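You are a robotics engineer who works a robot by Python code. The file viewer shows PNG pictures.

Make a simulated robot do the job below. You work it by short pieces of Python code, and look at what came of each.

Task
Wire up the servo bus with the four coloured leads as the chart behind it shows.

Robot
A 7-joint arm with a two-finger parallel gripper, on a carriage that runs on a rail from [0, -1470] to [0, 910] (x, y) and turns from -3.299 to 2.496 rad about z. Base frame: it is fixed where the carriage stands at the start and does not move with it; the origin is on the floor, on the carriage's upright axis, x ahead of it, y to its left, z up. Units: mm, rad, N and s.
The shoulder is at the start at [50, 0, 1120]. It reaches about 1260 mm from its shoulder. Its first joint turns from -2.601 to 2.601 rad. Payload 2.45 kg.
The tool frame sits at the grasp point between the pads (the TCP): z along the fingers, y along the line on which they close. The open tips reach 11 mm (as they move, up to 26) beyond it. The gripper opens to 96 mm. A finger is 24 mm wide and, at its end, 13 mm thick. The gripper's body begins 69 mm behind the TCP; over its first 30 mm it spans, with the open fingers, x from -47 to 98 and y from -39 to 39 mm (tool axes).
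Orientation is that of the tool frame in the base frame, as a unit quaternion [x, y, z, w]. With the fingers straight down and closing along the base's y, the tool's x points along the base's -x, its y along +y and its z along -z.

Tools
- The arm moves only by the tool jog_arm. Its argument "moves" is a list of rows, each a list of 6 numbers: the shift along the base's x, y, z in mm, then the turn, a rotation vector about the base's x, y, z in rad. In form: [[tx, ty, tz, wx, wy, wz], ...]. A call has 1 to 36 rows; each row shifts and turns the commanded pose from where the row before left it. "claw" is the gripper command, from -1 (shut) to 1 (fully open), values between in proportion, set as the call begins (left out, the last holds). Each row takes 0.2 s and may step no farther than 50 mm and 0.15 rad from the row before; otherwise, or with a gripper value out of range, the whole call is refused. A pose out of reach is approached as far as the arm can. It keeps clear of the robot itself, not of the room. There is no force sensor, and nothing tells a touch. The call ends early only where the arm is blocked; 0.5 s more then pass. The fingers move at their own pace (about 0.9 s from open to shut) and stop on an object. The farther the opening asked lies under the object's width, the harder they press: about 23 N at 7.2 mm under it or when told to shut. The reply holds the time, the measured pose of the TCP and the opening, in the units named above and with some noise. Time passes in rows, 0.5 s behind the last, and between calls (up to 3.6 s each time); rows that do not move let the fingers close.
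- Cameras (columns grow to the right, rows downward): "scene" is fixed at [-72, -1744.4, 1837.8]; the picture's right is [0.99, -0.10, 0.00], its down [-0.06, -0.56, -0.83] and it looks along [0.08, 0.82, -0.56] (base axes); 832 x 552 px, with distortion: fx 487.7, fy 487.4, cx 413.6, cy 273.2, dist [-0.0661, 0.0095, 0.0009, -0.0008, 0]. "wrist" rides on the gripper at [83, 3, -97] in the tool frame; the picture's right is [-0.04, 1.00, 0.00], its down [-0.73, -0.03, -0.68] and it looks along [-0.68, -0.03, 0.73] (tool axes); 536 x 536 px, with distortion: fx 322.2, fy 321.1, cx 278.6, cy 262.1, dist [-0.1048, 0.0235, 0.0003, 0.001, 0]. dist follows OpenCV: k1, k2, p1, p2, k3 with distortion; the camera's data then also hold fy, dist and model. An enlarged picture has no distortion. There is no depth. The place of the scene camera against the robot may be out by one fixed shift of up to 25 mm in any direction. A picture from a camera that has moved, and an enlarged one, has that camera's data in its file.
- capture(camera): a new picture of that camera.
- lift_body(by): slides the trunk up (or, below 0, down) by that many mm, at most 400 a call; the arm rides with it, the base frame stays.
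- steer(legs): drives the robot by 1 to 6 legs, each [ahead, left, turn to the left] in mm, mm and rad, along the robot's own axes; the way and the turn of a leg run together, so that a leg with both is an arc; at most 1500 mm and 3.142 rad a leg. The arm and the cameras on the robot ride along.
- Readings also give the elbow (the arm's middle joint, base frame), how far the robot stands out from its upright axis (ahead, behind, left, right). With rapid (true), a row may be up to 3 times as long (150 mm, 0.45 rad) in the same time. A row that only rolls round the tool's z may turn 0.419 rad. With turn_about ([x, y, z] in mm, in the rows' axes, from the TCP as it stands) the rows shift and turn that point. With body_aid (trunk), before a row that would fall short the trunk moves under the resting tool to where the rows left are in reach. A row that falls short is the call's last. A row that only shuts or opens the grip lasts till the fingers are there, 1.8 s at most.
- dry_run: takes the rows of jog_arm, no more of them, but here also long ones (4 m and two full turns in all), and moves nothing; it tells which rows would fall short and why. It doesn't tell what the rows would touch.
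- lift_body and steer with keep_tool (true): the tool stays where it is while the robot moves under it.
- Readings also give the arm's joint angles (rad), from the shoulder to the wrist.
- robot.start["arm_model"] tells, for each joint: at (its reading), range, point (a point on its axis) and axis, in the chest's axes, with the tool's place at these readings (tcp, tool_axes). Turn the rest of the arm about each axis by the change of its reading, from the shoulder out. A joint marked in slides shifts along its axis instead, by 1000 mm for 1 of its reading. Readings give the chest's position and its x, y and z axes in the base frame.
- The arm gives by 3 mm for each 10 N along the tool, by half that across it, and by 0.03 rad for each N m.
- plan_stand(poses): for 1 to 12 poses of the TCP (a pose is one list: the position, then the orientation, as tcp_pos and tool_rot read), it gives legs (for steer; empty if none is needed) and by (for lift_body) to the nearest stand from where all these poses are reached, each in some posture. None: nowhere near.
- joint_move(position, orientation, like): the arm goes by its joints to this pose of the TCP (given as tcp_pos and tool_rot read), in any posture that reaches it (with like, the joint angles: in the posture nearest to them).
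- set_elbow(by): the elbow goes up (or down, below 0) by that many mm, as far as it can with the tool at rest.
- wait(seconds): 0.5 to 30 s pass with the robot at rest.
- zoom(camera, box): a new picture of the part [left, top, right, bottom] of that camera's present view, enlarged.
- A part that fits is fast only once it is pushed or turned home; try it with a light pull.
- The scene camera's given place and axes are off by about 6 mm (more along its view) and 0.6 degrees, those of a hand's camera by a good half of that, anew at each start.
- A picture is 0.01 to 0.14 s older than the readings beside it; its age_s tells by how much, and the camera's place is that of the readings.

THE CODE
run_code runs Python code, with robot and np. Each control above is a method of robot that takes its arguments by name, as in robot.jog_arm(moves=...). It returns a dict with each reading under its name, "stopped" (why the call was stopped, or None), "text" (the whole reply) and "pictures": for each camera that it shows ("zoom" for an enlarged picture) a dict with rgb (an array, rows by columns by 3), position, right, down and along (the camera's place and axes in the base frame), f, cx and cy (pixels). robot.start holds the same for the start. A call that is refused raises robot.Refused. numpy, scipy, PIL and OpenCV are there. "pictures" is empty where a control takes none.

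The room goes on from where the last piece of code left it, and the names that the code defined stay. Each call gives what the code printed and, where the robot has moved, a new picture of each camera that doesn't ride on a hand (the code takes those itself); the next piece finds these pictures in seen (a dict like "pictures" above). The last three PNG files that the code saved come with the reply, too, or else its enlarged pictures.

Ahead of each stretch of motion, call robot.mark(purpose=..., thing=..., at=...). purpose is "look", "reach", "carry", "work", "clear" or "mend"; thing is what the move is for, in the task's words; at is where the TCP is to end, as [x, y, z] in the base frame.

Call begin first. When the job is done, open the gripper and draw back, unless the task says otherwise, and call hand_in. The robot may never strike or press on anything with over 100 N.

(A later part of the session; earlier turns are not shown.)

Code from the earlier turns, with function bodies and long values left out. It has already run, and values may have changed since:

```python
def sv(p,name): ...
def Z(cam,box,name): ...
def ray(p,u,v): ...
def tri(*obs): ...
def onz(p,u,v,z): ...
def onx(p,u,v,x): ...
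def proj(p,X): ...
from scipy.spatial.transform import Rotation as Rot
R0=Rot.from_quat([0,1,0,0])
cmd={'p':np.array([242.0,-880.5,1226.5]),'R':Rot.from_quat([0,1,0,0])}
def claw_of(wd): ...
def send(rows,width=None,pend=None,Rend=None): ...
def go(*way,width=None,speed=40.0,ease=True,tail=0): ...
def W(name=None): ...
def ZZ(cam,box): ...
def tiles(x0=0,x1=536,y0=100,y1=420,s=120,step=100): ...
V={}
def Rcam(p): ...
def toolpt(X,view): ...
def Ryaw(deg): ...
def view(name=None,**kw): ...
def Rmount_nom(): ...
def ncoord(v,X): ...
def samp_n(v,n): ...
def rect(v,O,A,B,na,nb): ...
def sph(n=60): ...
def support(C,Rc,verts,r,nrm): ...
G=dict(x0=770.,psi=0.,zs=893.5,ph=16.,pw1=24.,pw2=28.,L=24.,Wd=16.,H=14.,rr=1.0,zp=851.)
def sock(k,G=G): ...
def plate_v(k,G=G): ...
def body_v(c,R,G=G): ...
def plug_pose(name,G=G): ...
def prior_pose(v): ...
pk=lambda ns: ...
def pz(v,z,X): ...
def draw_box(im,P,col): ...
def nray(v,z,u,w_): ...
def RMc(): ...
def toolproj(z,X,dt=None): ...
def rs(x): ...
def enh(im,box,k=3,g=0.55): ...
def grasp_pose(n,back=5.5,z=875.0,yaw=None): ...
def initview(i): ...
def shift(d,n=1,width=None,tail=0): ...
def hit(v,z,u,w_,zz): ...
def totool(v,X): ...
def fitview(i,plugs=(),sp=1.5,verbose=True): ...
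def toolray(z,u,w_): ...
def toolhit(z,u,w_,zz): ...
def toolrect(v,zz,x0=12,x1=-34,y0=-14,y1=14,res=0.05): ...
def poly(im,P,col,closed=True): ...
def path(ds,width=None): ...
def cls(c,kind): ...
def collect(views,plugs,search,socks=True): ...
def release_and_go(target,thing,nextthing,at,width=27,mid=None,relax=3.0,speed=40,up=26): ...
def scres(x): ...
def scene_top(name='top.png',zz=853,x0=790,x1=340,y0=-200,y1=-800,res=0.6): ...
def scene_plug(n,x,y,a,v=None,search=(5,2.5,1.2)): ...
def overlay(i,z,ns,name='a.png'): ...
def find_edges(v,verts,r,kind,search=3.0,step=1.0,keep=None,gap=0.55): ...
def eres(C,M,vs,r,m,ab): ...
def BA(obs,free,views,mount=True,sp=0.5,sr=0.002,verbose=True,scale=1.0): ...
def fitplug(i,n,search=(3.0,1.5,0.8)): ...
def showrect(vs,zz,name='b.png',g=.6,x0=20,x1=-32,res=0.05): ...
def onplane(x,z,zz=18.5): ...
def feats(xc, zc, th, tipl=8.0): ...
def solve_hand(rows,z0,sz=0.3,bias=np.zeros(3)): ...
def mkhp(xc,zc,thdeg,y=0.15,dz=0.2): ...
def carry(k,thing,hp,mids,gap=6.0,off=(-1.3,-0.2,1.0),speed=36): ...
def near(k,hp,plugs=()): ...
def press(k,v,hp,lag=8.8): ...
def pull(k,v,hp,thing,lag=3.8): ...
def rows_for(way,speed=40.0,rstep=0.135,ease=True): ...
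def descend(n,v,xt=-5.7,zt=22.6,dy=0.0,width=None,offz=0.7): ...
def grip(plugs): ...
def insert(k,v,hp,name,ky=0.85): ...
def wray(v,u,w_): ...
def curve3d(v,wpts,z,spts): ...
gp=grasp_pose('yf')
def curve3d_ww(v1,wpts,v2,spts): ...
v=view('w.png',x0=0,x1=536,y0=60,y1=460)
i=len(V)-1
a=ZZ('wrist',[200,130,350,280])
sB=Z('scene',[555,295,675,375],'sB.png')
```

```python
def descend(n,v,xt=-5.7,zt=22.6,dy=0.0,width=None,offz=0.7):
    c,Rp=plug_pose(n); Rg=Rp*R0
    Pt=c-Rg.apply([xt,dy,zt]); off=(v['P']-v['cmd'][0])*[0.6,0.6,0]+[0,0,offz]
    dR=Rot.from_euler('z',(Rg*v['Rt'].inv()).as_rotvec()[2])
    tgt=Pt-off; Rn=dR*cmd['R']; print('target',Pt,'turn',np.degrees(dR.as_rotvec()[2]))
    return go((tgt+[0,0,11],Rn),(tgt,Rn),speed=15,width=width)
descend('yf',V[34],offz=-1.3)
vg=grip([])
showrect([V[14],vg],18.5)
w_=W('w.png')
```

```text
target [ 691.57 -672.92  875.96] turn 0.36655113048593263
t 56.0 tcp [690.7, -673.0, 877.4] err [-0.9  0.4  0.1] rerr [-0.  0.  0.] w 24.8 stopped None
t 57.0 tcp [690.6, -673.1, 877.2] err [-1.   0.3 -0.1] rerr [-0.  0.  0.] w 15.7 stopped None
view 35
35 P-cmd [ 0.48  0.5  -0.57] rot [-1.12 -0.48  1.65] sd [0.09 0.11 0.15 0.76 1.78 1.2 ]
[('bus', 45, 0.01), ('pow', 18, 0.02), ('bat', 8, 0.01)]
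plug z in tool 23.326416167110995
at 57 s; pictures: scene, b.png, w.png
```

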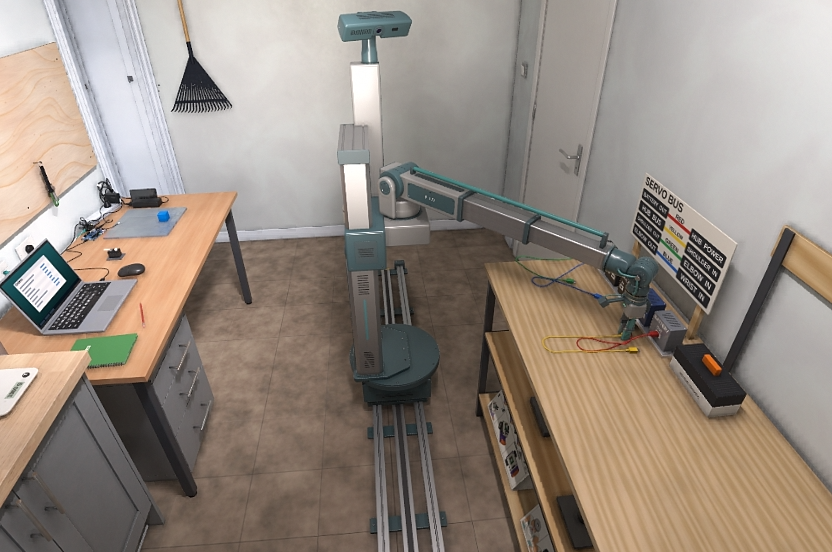

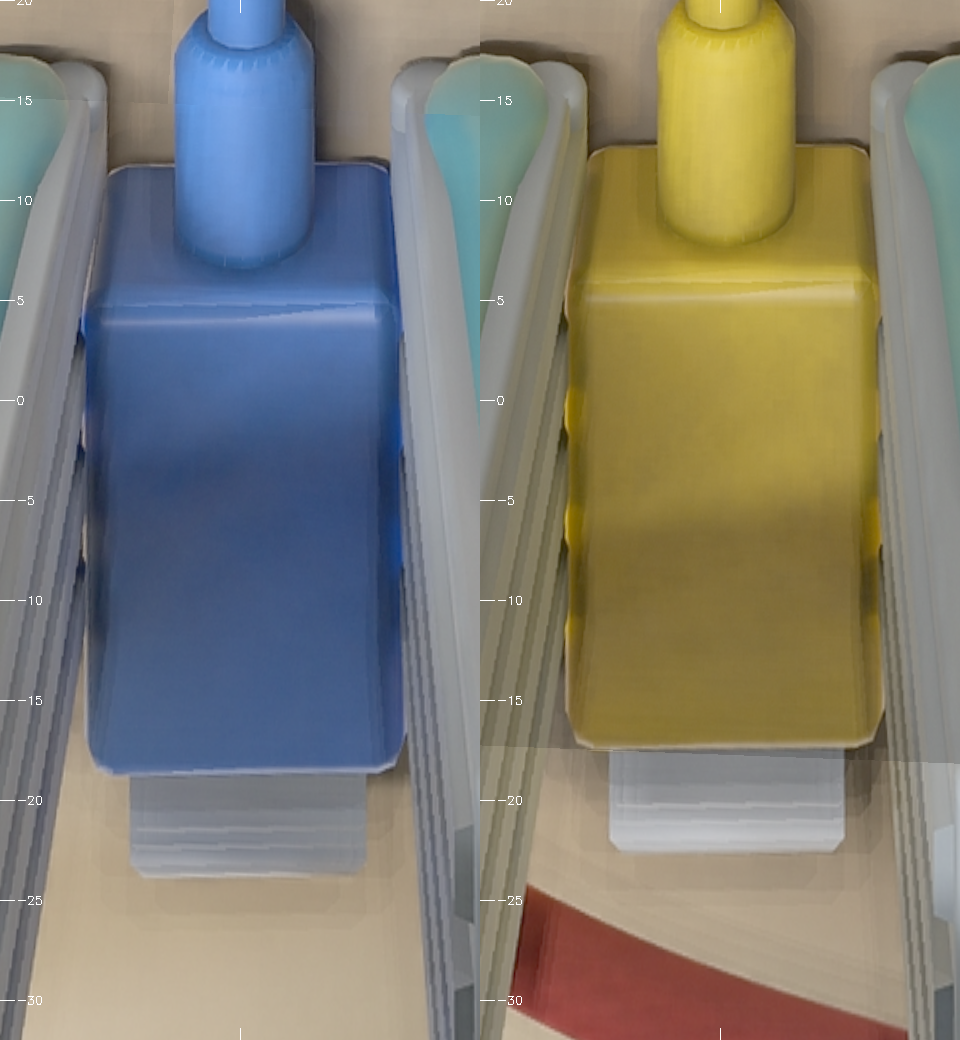

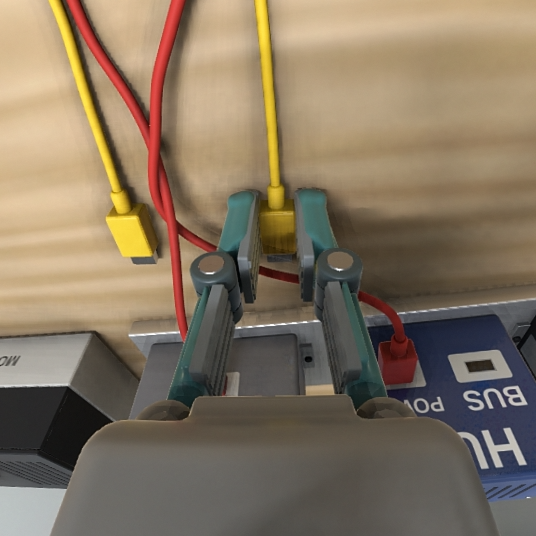

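```python
x,f=solve_hand((144,283,748),vg['zt']); print(x[:2],np.degrees(x[2]),f)
hp=mkhp(x[0],x[1],0.0,y=0.2)
r=carry('bus','yellow lead, plug to HUB BUS',hp,[(cmd['p']+[-1,3,5],cmd['R']),([681,-630,883],Ryaw(-4)),([682,-592,890],Ryaw(0)),([700,-580,912],Ryaw(0))],speed=24,off=(-1.3,-0.2,-0.8))
v,d=near('bus',hp)
showrect([vg,v],18.5)
sv_=scene_top()
```

```text
[-5.08 23.15] 0.0037077518510098707 [-0.57  0.19  0.32 -0.59]
t 59.5 tcp [738.4, -578.3, 916.2] err [-2.6  0.5  0.2] rerr [ 0. -0. -0.] w 15.7 stopped None
view 36
36 P-cmd [-1.43  0.07 -1.26] rot [ 4.64 -1.14 -2.46] sd [0.04 0.05 0.05 0.39 1.39 0.36]
[('shin', 36, 0.01), ('shout', 34, 0.0), ('bus', 16, 0.02), ('pow', 18, 0.02), ('bat', 27, 0.02)]
socket minus plug face (base axes) [14.1  -0.33  0.44]  in tool [-31.19  -0.1   22.92]
at 60 s; pictures: scene, a.png, b.png, top.png
```

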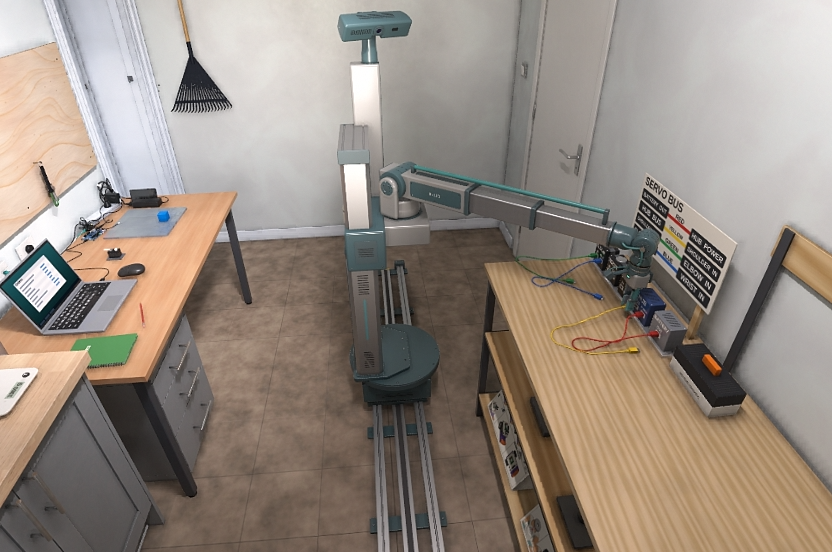

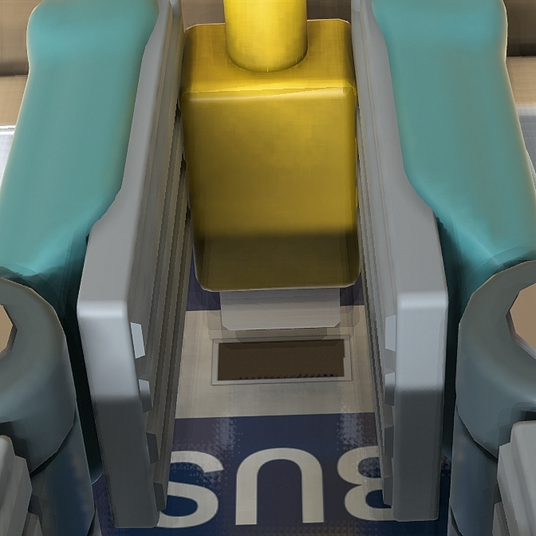

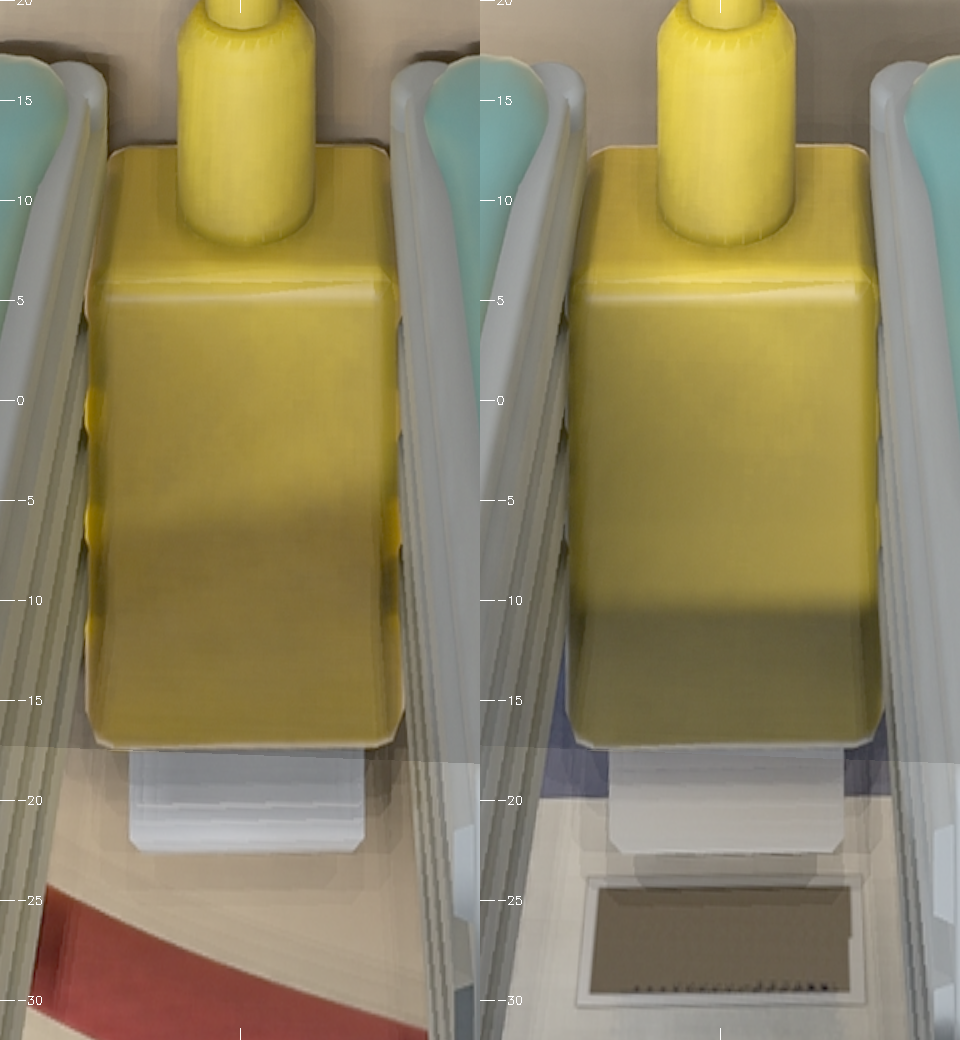

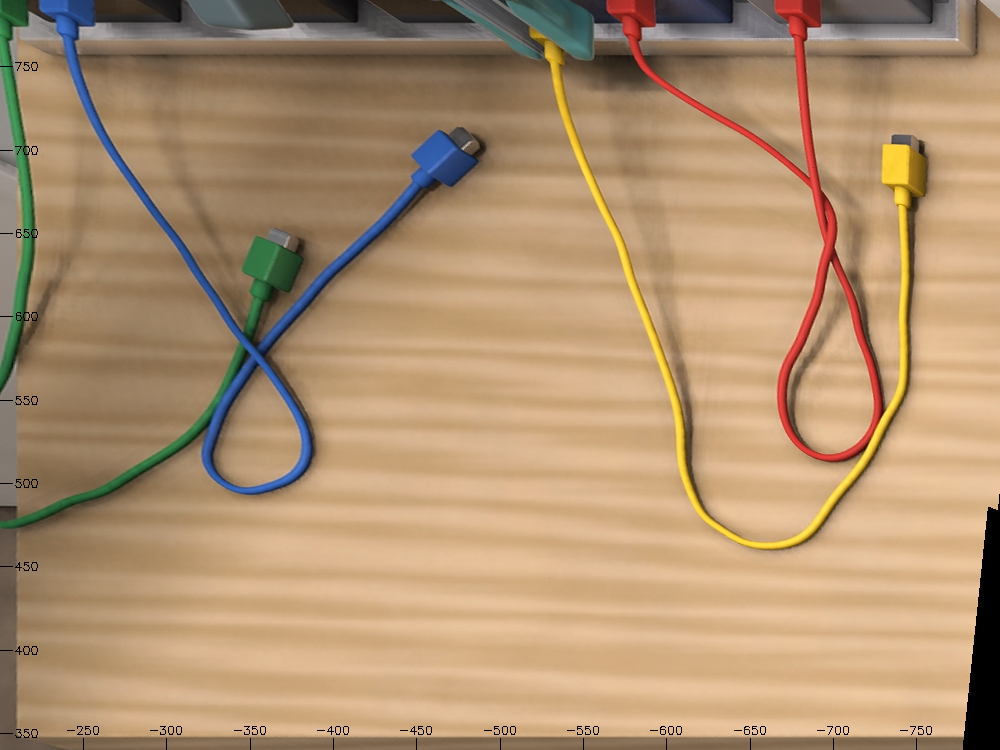

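```python
vs_=insert('bus',v,hp,('yellow','HUB BUS'))
```

```text
t 60.7 tcp [746.5, -579.5, 917.0] err [-5.5 -0.4  0.6] rerr [ 0.    0.01 -0.  ] w 15.7 stopped None
view 37
37 P-cmd [-4.57 -0.1  -0.84] rot [ 4.48  3.18 -3.86] sd [0.04 0.05 0.04 0.44 1.35 0.38]
[('shin', 36, 0.01), ('shout', 34, 0.01), ('bus', 8, 0.02), ('pow', 13, 0.01), ('bat', 22, 0.01)]
socket minus plug face (base axes) [ 6.35  0.15 -0.35]  in tool [-23.43   0.37  23.68]
press 10.580691547433094
t 61.7 tcp [752.9, -579.5, 916.8] err [-9.7 -0.4  0.4] rerr [ 0.01  0.01 -0.  ] w 15.7 stopped None
view 38
38 P-cmd [-8.76 -0.06 -0.71] rot [ 5.02  9.05 -4.13] sd [0.04 0.05 0.04 0.45 1.33 0.35]
[('shin', 35, 0.02), ('shout', 34, 0.02), ('pow', 17, 0.01), ('bat', 19, 0.01)]
socket minus plug face (base axes) [ 0.1   0.1  -0.38]  in tool [-17.18   0.3   23.73]
pull -12.558569245644367
t 62.5 tcp [752.4, -579.4, 916.5] err [ 2.4 -0.3  0.1] rerr [ 0.   -0.01 -0.  ] w 15.7 stopped None
view 39
39 P-cmd [ 3.59 -0.02 -0.88] rot [ 2.85 -0.19 -3.16] sd [0.04 0.05 0.03 0.44 1.31 0.35]
[('shin', 35, 0.01), ('shout', 34, 0.0), ('pow', 17, 0.01), ('bat', 19, 0.01)]
socket minus plug face (base axes) [ 0.09  0.09 -0.37]  in tool [-17.17   0.29  23.72]
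at 63 s; pictures: scene, a.png, b.png
```

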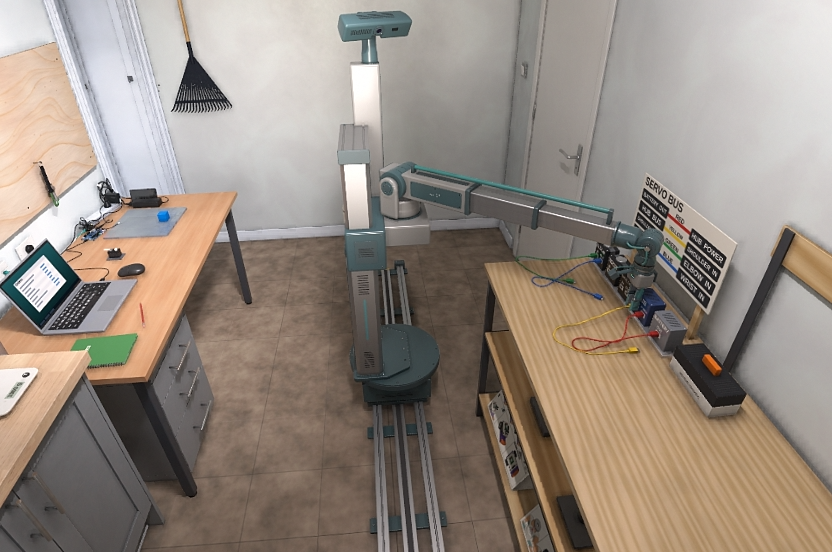

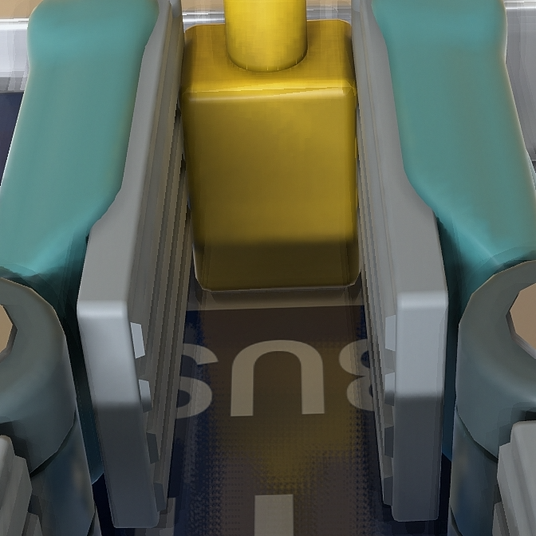

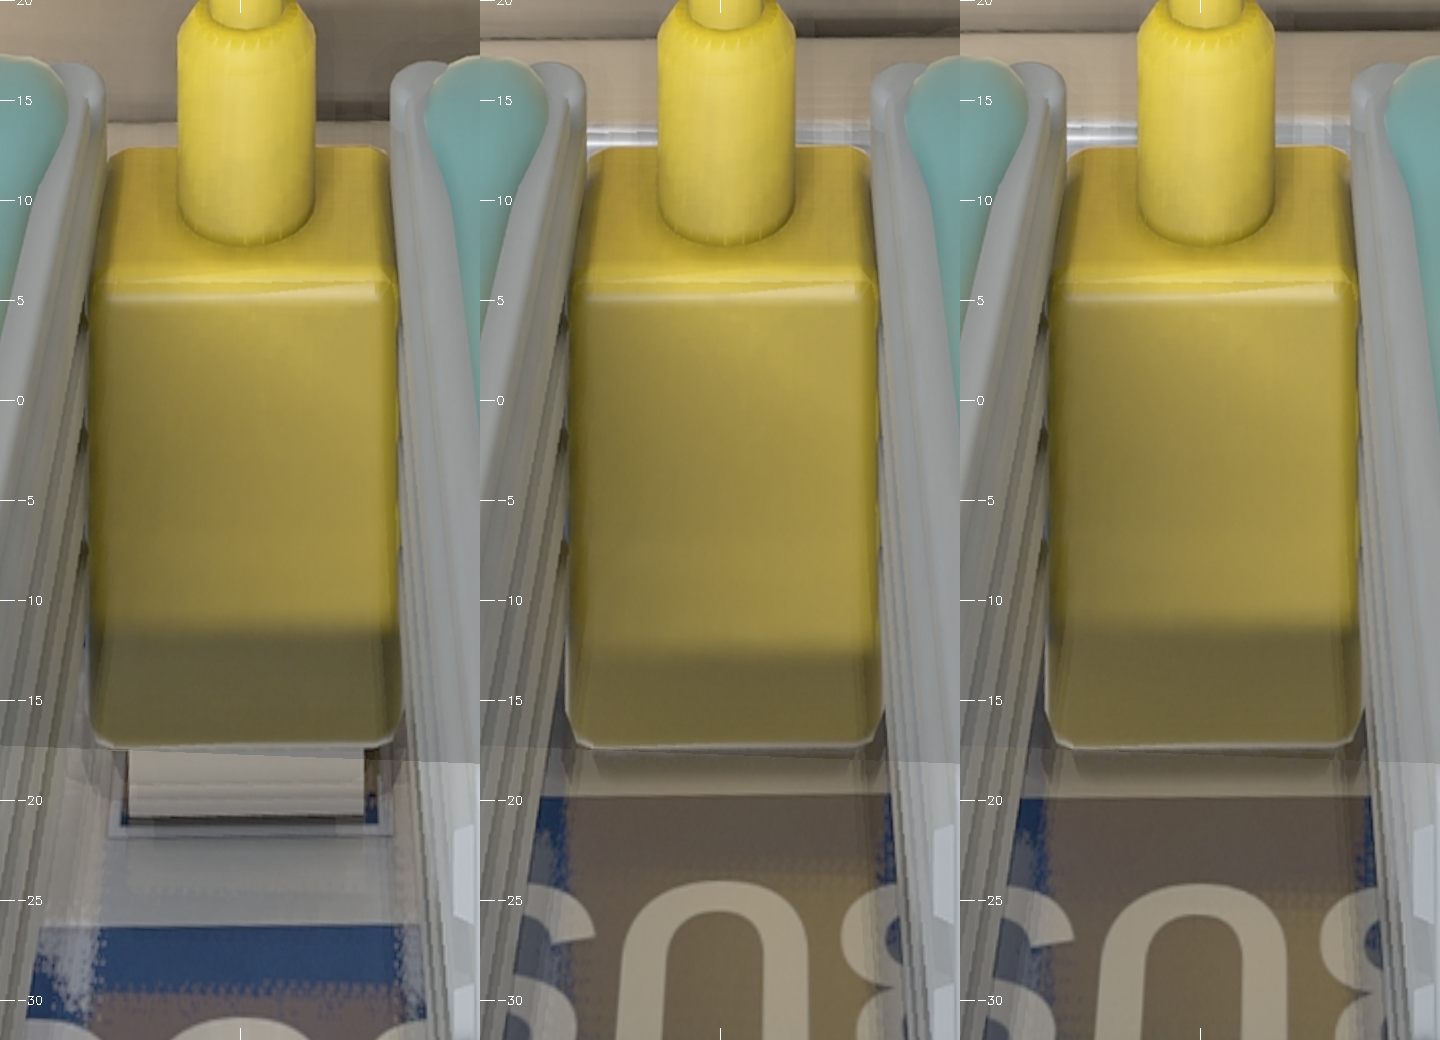

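```python
G['bf_x'],G['bf_y'],G['bf_a']=695.,-467.,np.radians(-41)
gp=grasp_pose('bf')
r=release_and_go((gp[0]+[-2,2,28],gp[1]),'yellow lead, plug in HUB BUS','blue lead, second plug',gp[0],width=25,mid=[(np.array([710,-515,938.]),Ryaw(-20))],speed=30,up=27)
v=view('w.png',x0=0,x1=536,y0=60,y1=440); i=len(V)-1
a=ZZ('wrist',[200,130,350,280]); v['z'].append(a)
fitview(i,[])
fitplug(i,'bf',(3.5,2,1,0.6)); print(totool(v,plug_pose('bf')[0]))
overlay(i,a,['bf'])
```

```text
t 63.2 tcp [751.9, -578.2, 915.5] err [-1.1  0.9 -0.9] rerr [0. 0. 0.] w 25.1 stopped None
t 65.3 tcp [688.1, -460.2, 904.3] err [-0.7  1.2  1.3] rerr [-0.  0.  0.] w 25.1 stopped None
view 40
40 P-cmd [-1.18  1.11  0.92] rot [-2.52  1.18  5.62] sd [0.07 0.07 0.13 0.6  1.58 0.74]
[('wrout', 40, 0.01), ('shin', 11, 0.02), ('shout', 34, 0.01), ('bus', 16, 0.01)]
bf [ 696.04 -466.53] -47.51118476887829 41 res 0.07 0.16
[-10.38   0.86  50.57]
at 65 s; pictures: scene, w.png, a.png
```

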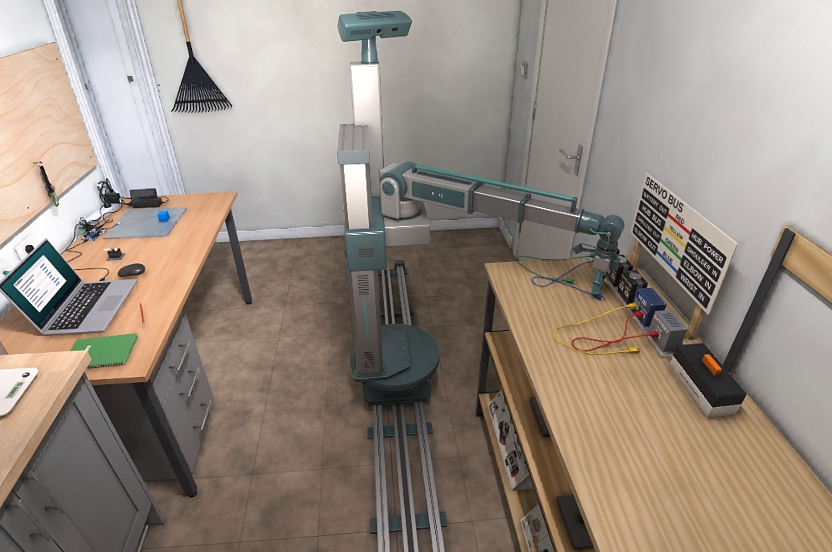

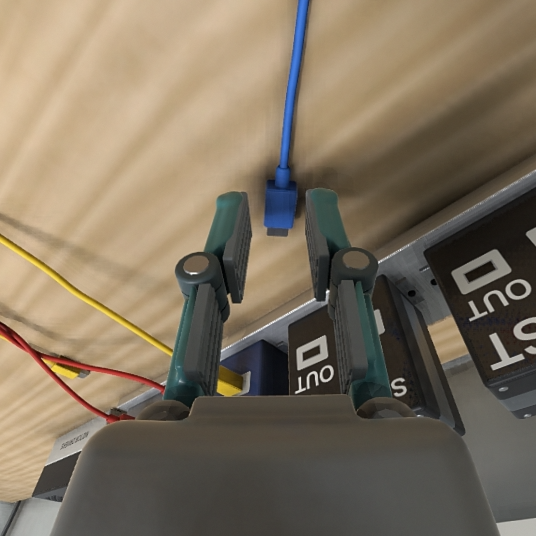

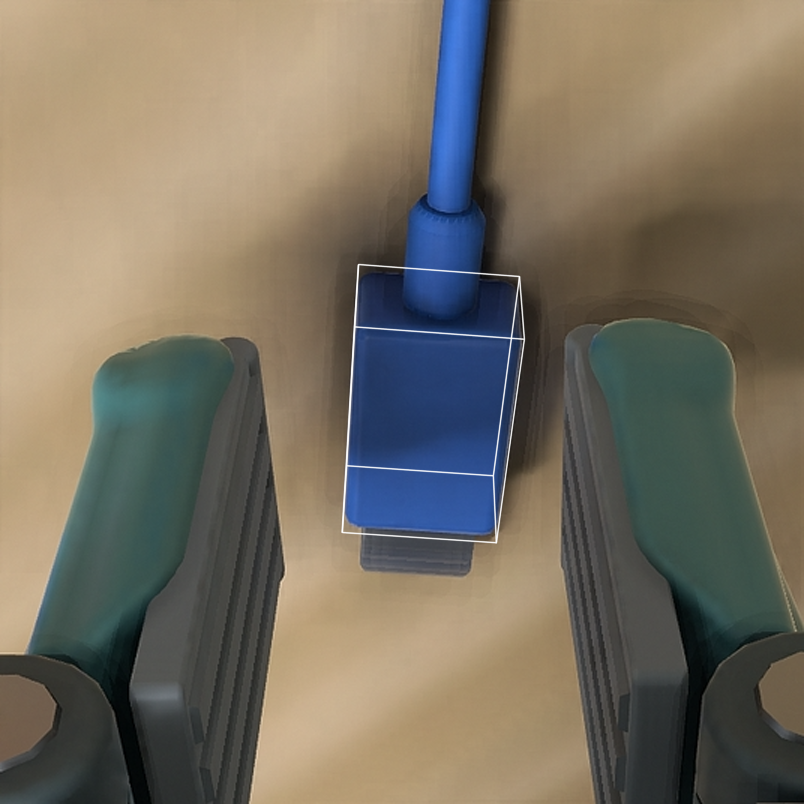

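```python
descend('bf',V[40],offz=0.9)
vg=grip([])
showrect([V[14],vg],18.5)
```

```text
target [ 692.19 -462.33  875.96] turn -6.832922063752778
t 66.2 tcp [690.9, -463.1, 877.1] err [-2.  -0.1  2. ] rerr [-0.    0.    0.01] w 25.1 stopped None
t 67.2 tcp [690.9, -463.0, 877.1] err [-2. -0.  2.] rerr [-0.01  0.    0.01] w 16.0 stopped None
view 41
41 P-cmd [-1.2   1.05  0.43] rot [-3.91  2.21  4.42] sd [0.11 0.11 0.14 1.03 1.74 1.6 ]
[('wrout', 25, 0.02), ('shin', 24, 0.01)]
plug z in tool 22.124975352979483
at 67 s; pictures: scene, b.png
```

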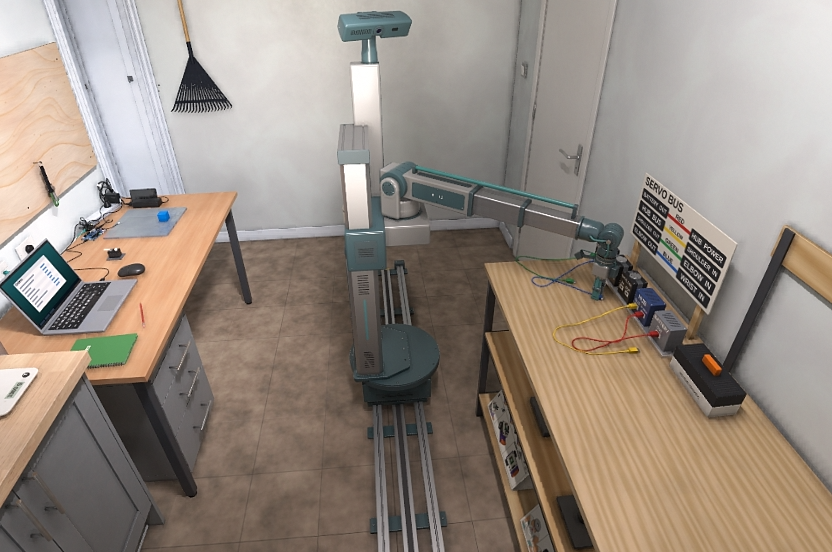

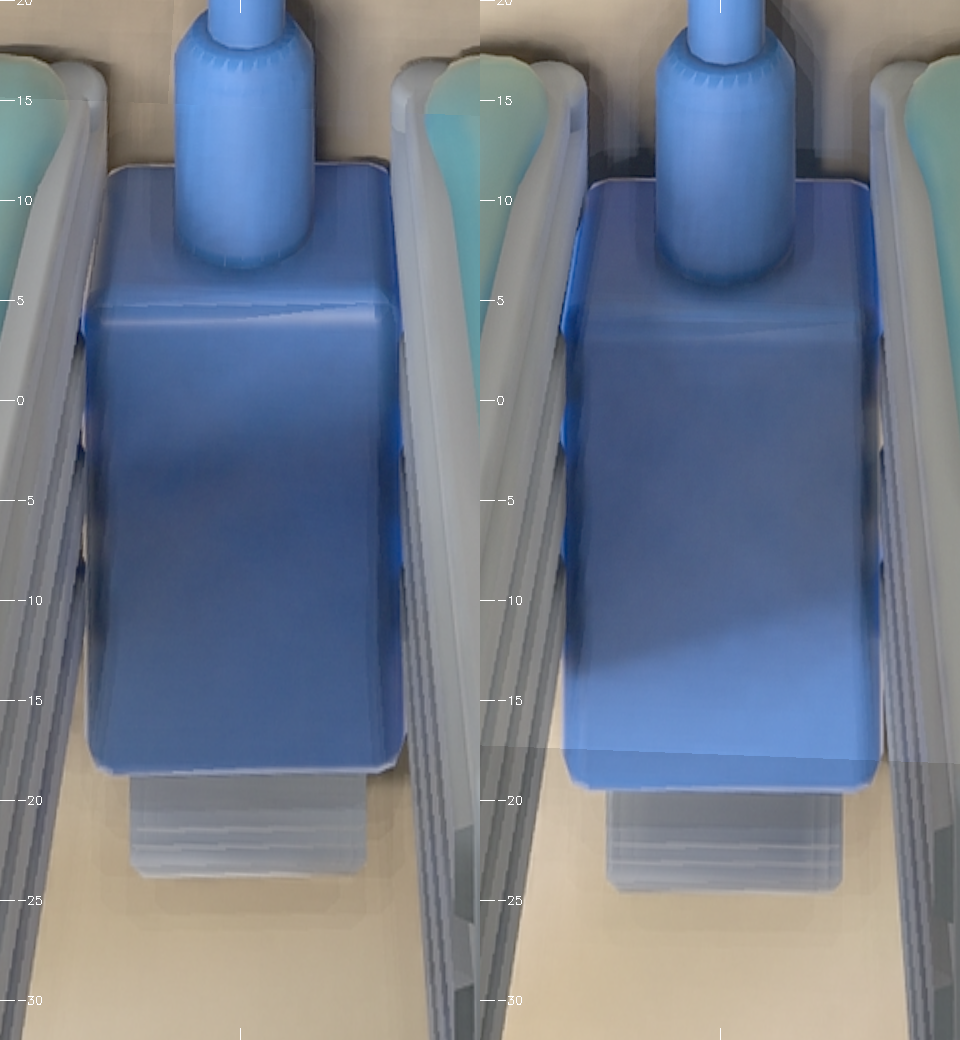

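```python
x,f=solve_hand((177,320,791),vg['zt']); print(x[:2],np.degrees(x[2]),f)
hp=mkhp(x[0],x[1],0.0,y=0.1,dz=0.3)
r=carry('wrin','blue lead, plug to WRIST IN',hp,[(cmd['p']+[3,3,28],Ryaw(-43)),([704,-410,922],Ryaw(-18)),([708,-370,920],Ryaw(-2))],speed=28,off=(-1.4,-0.3,0.7))
v,d=near('wrin',hp)
showrect([vg,v],18.5)
sv_=scene_top()
```

```text
[-6.12 21.95] -0.15745125251295888 [-0.54  0.19  0.31 -0.58]
t 69.8 tcp [739.3, -366.4, 913.8] err [-0.7 -0.7  0.4] rerr [0. 0. 0.] w 16.0 stopped None
view 42
42 P-cmd [ 0.07  0.51 -0.17] rot [ 3.13  1.05 -0.06] sd [0.04 0.05 0.05 0.37 1.34 0.34]
[('elin', 24, 0.01), ('elout', 23, 0.02), ('wrin', 17, 0.01), ('wrout', 14, 0.01), ('shin', 36, 0.01), ('shout', 35, 0.01)]
socket minus plug face (base axes) [12.55 -0.88  0.88]  in tool [-30.67  -0.77  21.35]
at 70 s; pictures: scene, a.png, b.png, top.png
```

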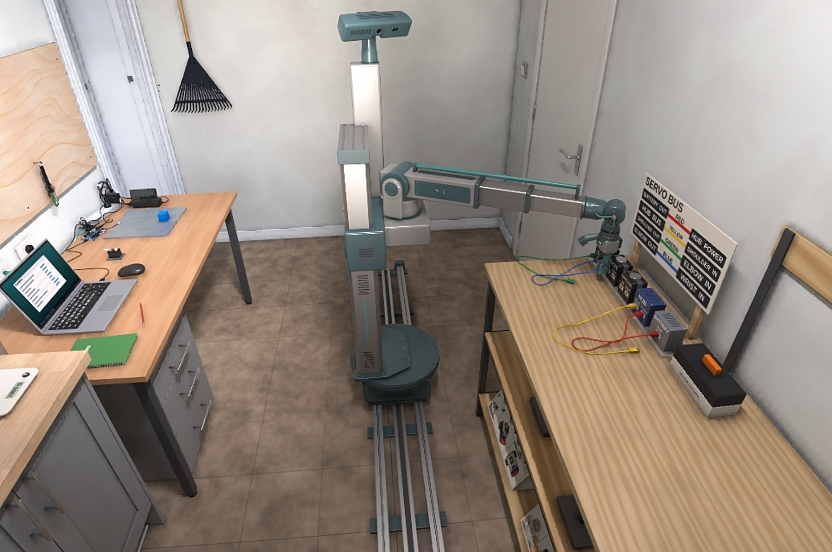

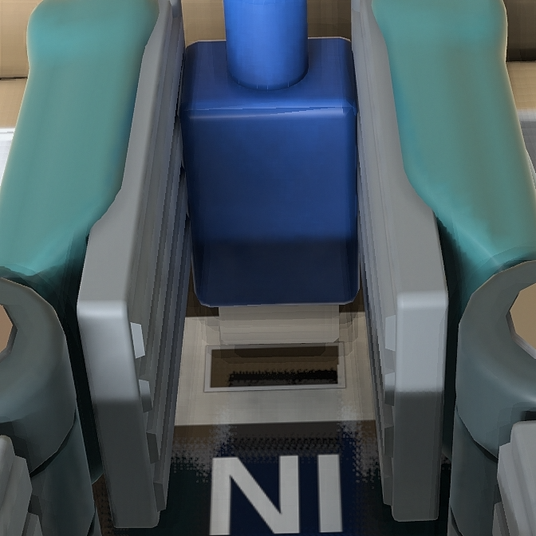

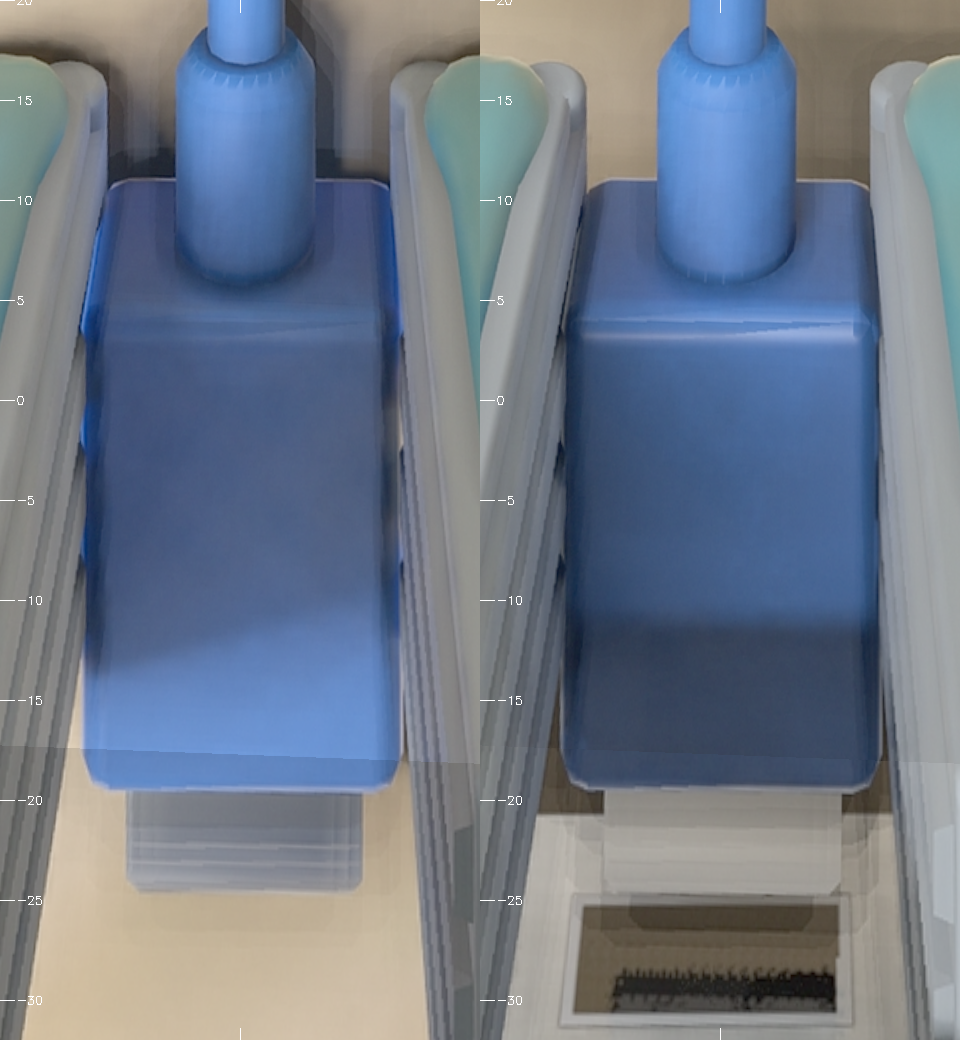

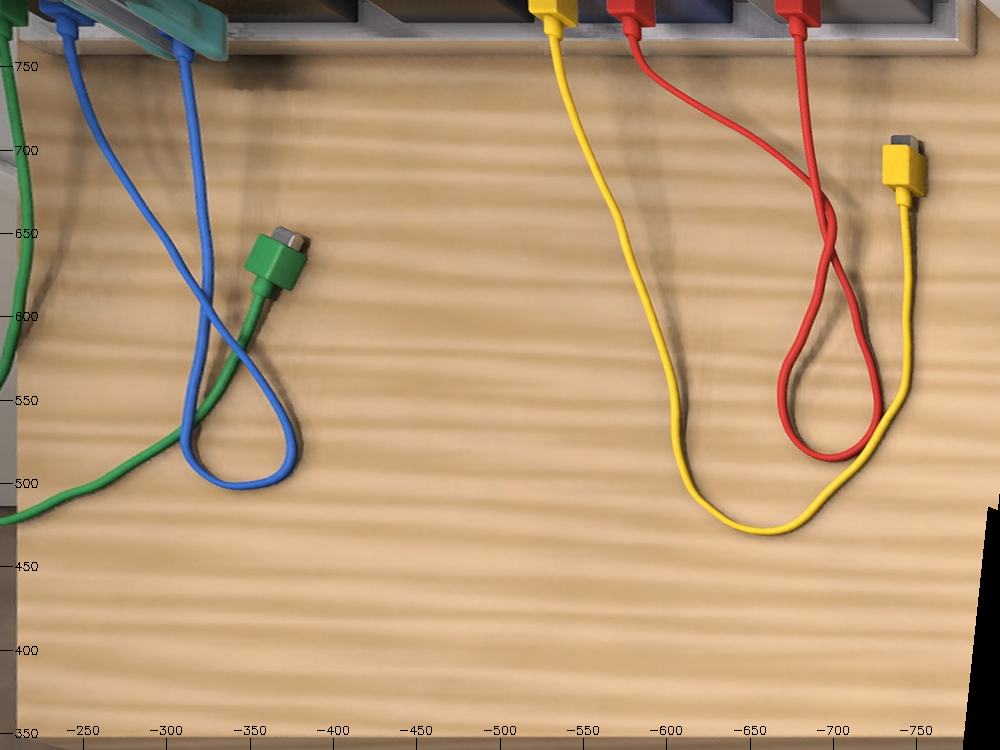

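```python
r=path([[2.2,-0.7,0.65],[2.2,0,0]])
v,d=near('wrin',hp)
showrect([V[42],v],18.5)
```

```text
t 70.6 tcp [744.9, -365.3, 914.6] err [0.5 1.1 0.6] rerr [0. 0. 0.] w 16.0 stopped None
view 43
43 P-cmd [-1.01  0.75 -0.11] rot [ 3.1   0.13 -0.67] sd [0.04 0.05 0.04 0.38 1.34 0.35]
[('elin', 24, 0.01), ('elout', 23, 0.02), ('wrin', 11, 0.01), ('wrout', 16, 0.02), ('shin', 36, 0.01), ('shout', 32, 0.01)]
socket minus plug face (base axes) [ 9.21 -0.41  0.16]  in tool [-27.34  -0.3   22.09]
at 71 s; pictures: scene, a.png, b.png
```

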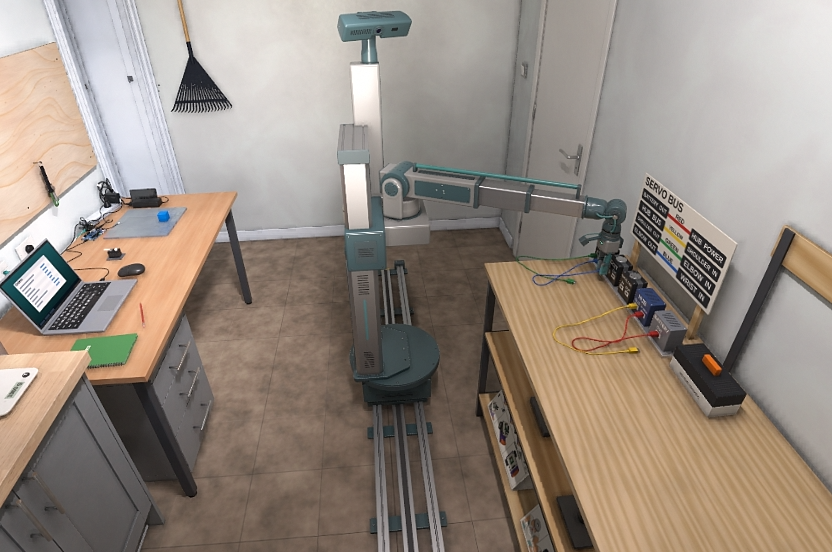

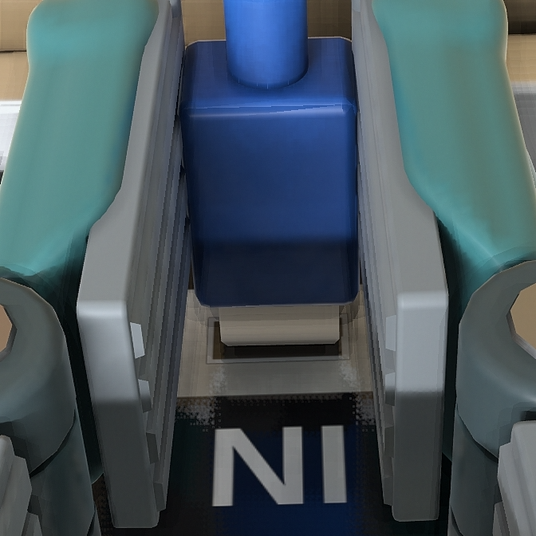

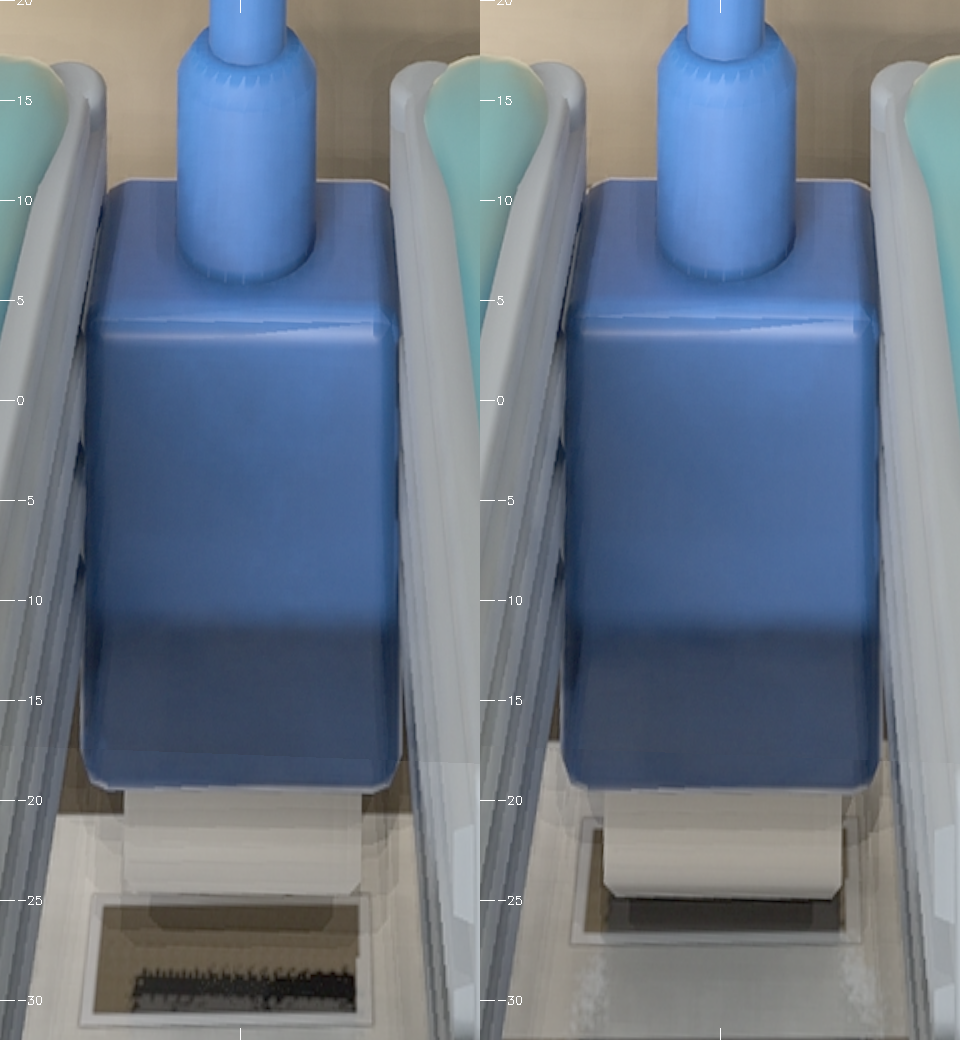

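```python
def insert(k,v,hp,name,ky=0.85):
    d=v['dd']
    robot.mark(purpose='work',thing=f'{name[0]} lead, press plug into {name[1]}',at=[float(x) for x in v['P']+d])
    g=d[0]-8.0
    if g>3: path([[g*.5,d[1]*ky,d[2]],[g*.4,0,0],[2.5,0,0],[3,0,0]])
    else: path([[g*.8,d[1]*ky,d[2]],[2.5,0,0],[2.8,0,0]])
    v,d=near(k,hp); vs_=[v]
    if d[0]<7.0 and abs(d[1])<0.7 and abs(d[2])<0.7:
        v1,d1=press(k,v,hp); vs_.append(v1)
        if d1[0]<0.6:
            v2,d2=pull(k,v1,hp,f'{name[0]} lead, light pull on plug in {name[1]}'); vs_.append(v2)
    showrect(vs_,18.5); return vs_
vs_=insert('wrin',v,hp,('blue','WRIST IN'))
sB=Z('scene',[520,245,620,311],'sB.png')
```

```text
t 71.5 tcp [746.5, -366.0, 915.7] err [-4.2  0.7  1.5] rerr [0.   0.01 0.  ] w 16.0 stopped None
view 44
44 P-cmd [-3.85  0.65 -0.04] rot [ 3.6   4.72 -0.65] sd [0.04 0.05 0.04 0.41 1.32 0.35]
[('elin', 24, 0.01), ('elout', 23, 0.01), ('wrout', 16, 0.01), ('shin', 36, 0.01), ('shout', 29, 0.01)]
socket minus plug face (base axes) [5.88 0.03 0.01]  in tool [-24.01   0.13  22.21]
press 10.833339624355336
t 72.4 tcp [752.2, -365.9, 915.0] err [-9.3  0.8  0.8] rerr [0.01 0.02 0.  ] w 16.0 stopped None
view 45
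45 P-cmd [-8.72  0.58  0.17] rot [ 4.24 11.57 -1.03] sd [0.04 0.05 0.04 0.44 1.32 0.36]
[('elin', 24, 0.01), ('elout', 23, 0.01), ('wrout', 19, 0.03), ('shin', 35, 0.02), ('shout', 24, 0.03)]
socket minus plug face (base axes) [ 0.07  0.09 -0.07]  in tool [-18.19   0.19  22.33]
pull -12.516840986051466
t 73.1 tcp [751.9, -365.9, 914.7] err [2.9 0.8 0.5] rerr [0. 0. 0.] w 16.0 stopped None
view 46
46 P-cmd [3.69 0.59 0.03] rot [ 3.08  5.21 -0.55] sd [0.03 0.05 0.04 0.44 1.3  0.36]
[('elin', 24, 0.01), ('elout', 19, 0.01), ('wrout', 19, 0.02), ('shin', 35, 0.02), ('shout', 25, 0.02)]
socket minus plug face (base axes) [ 0.03  0.1  -0.05]  in tool [-18.16   0.2   22.3 ]
at 73 s; pictures: scene, a.png, b.png, sB.png
```

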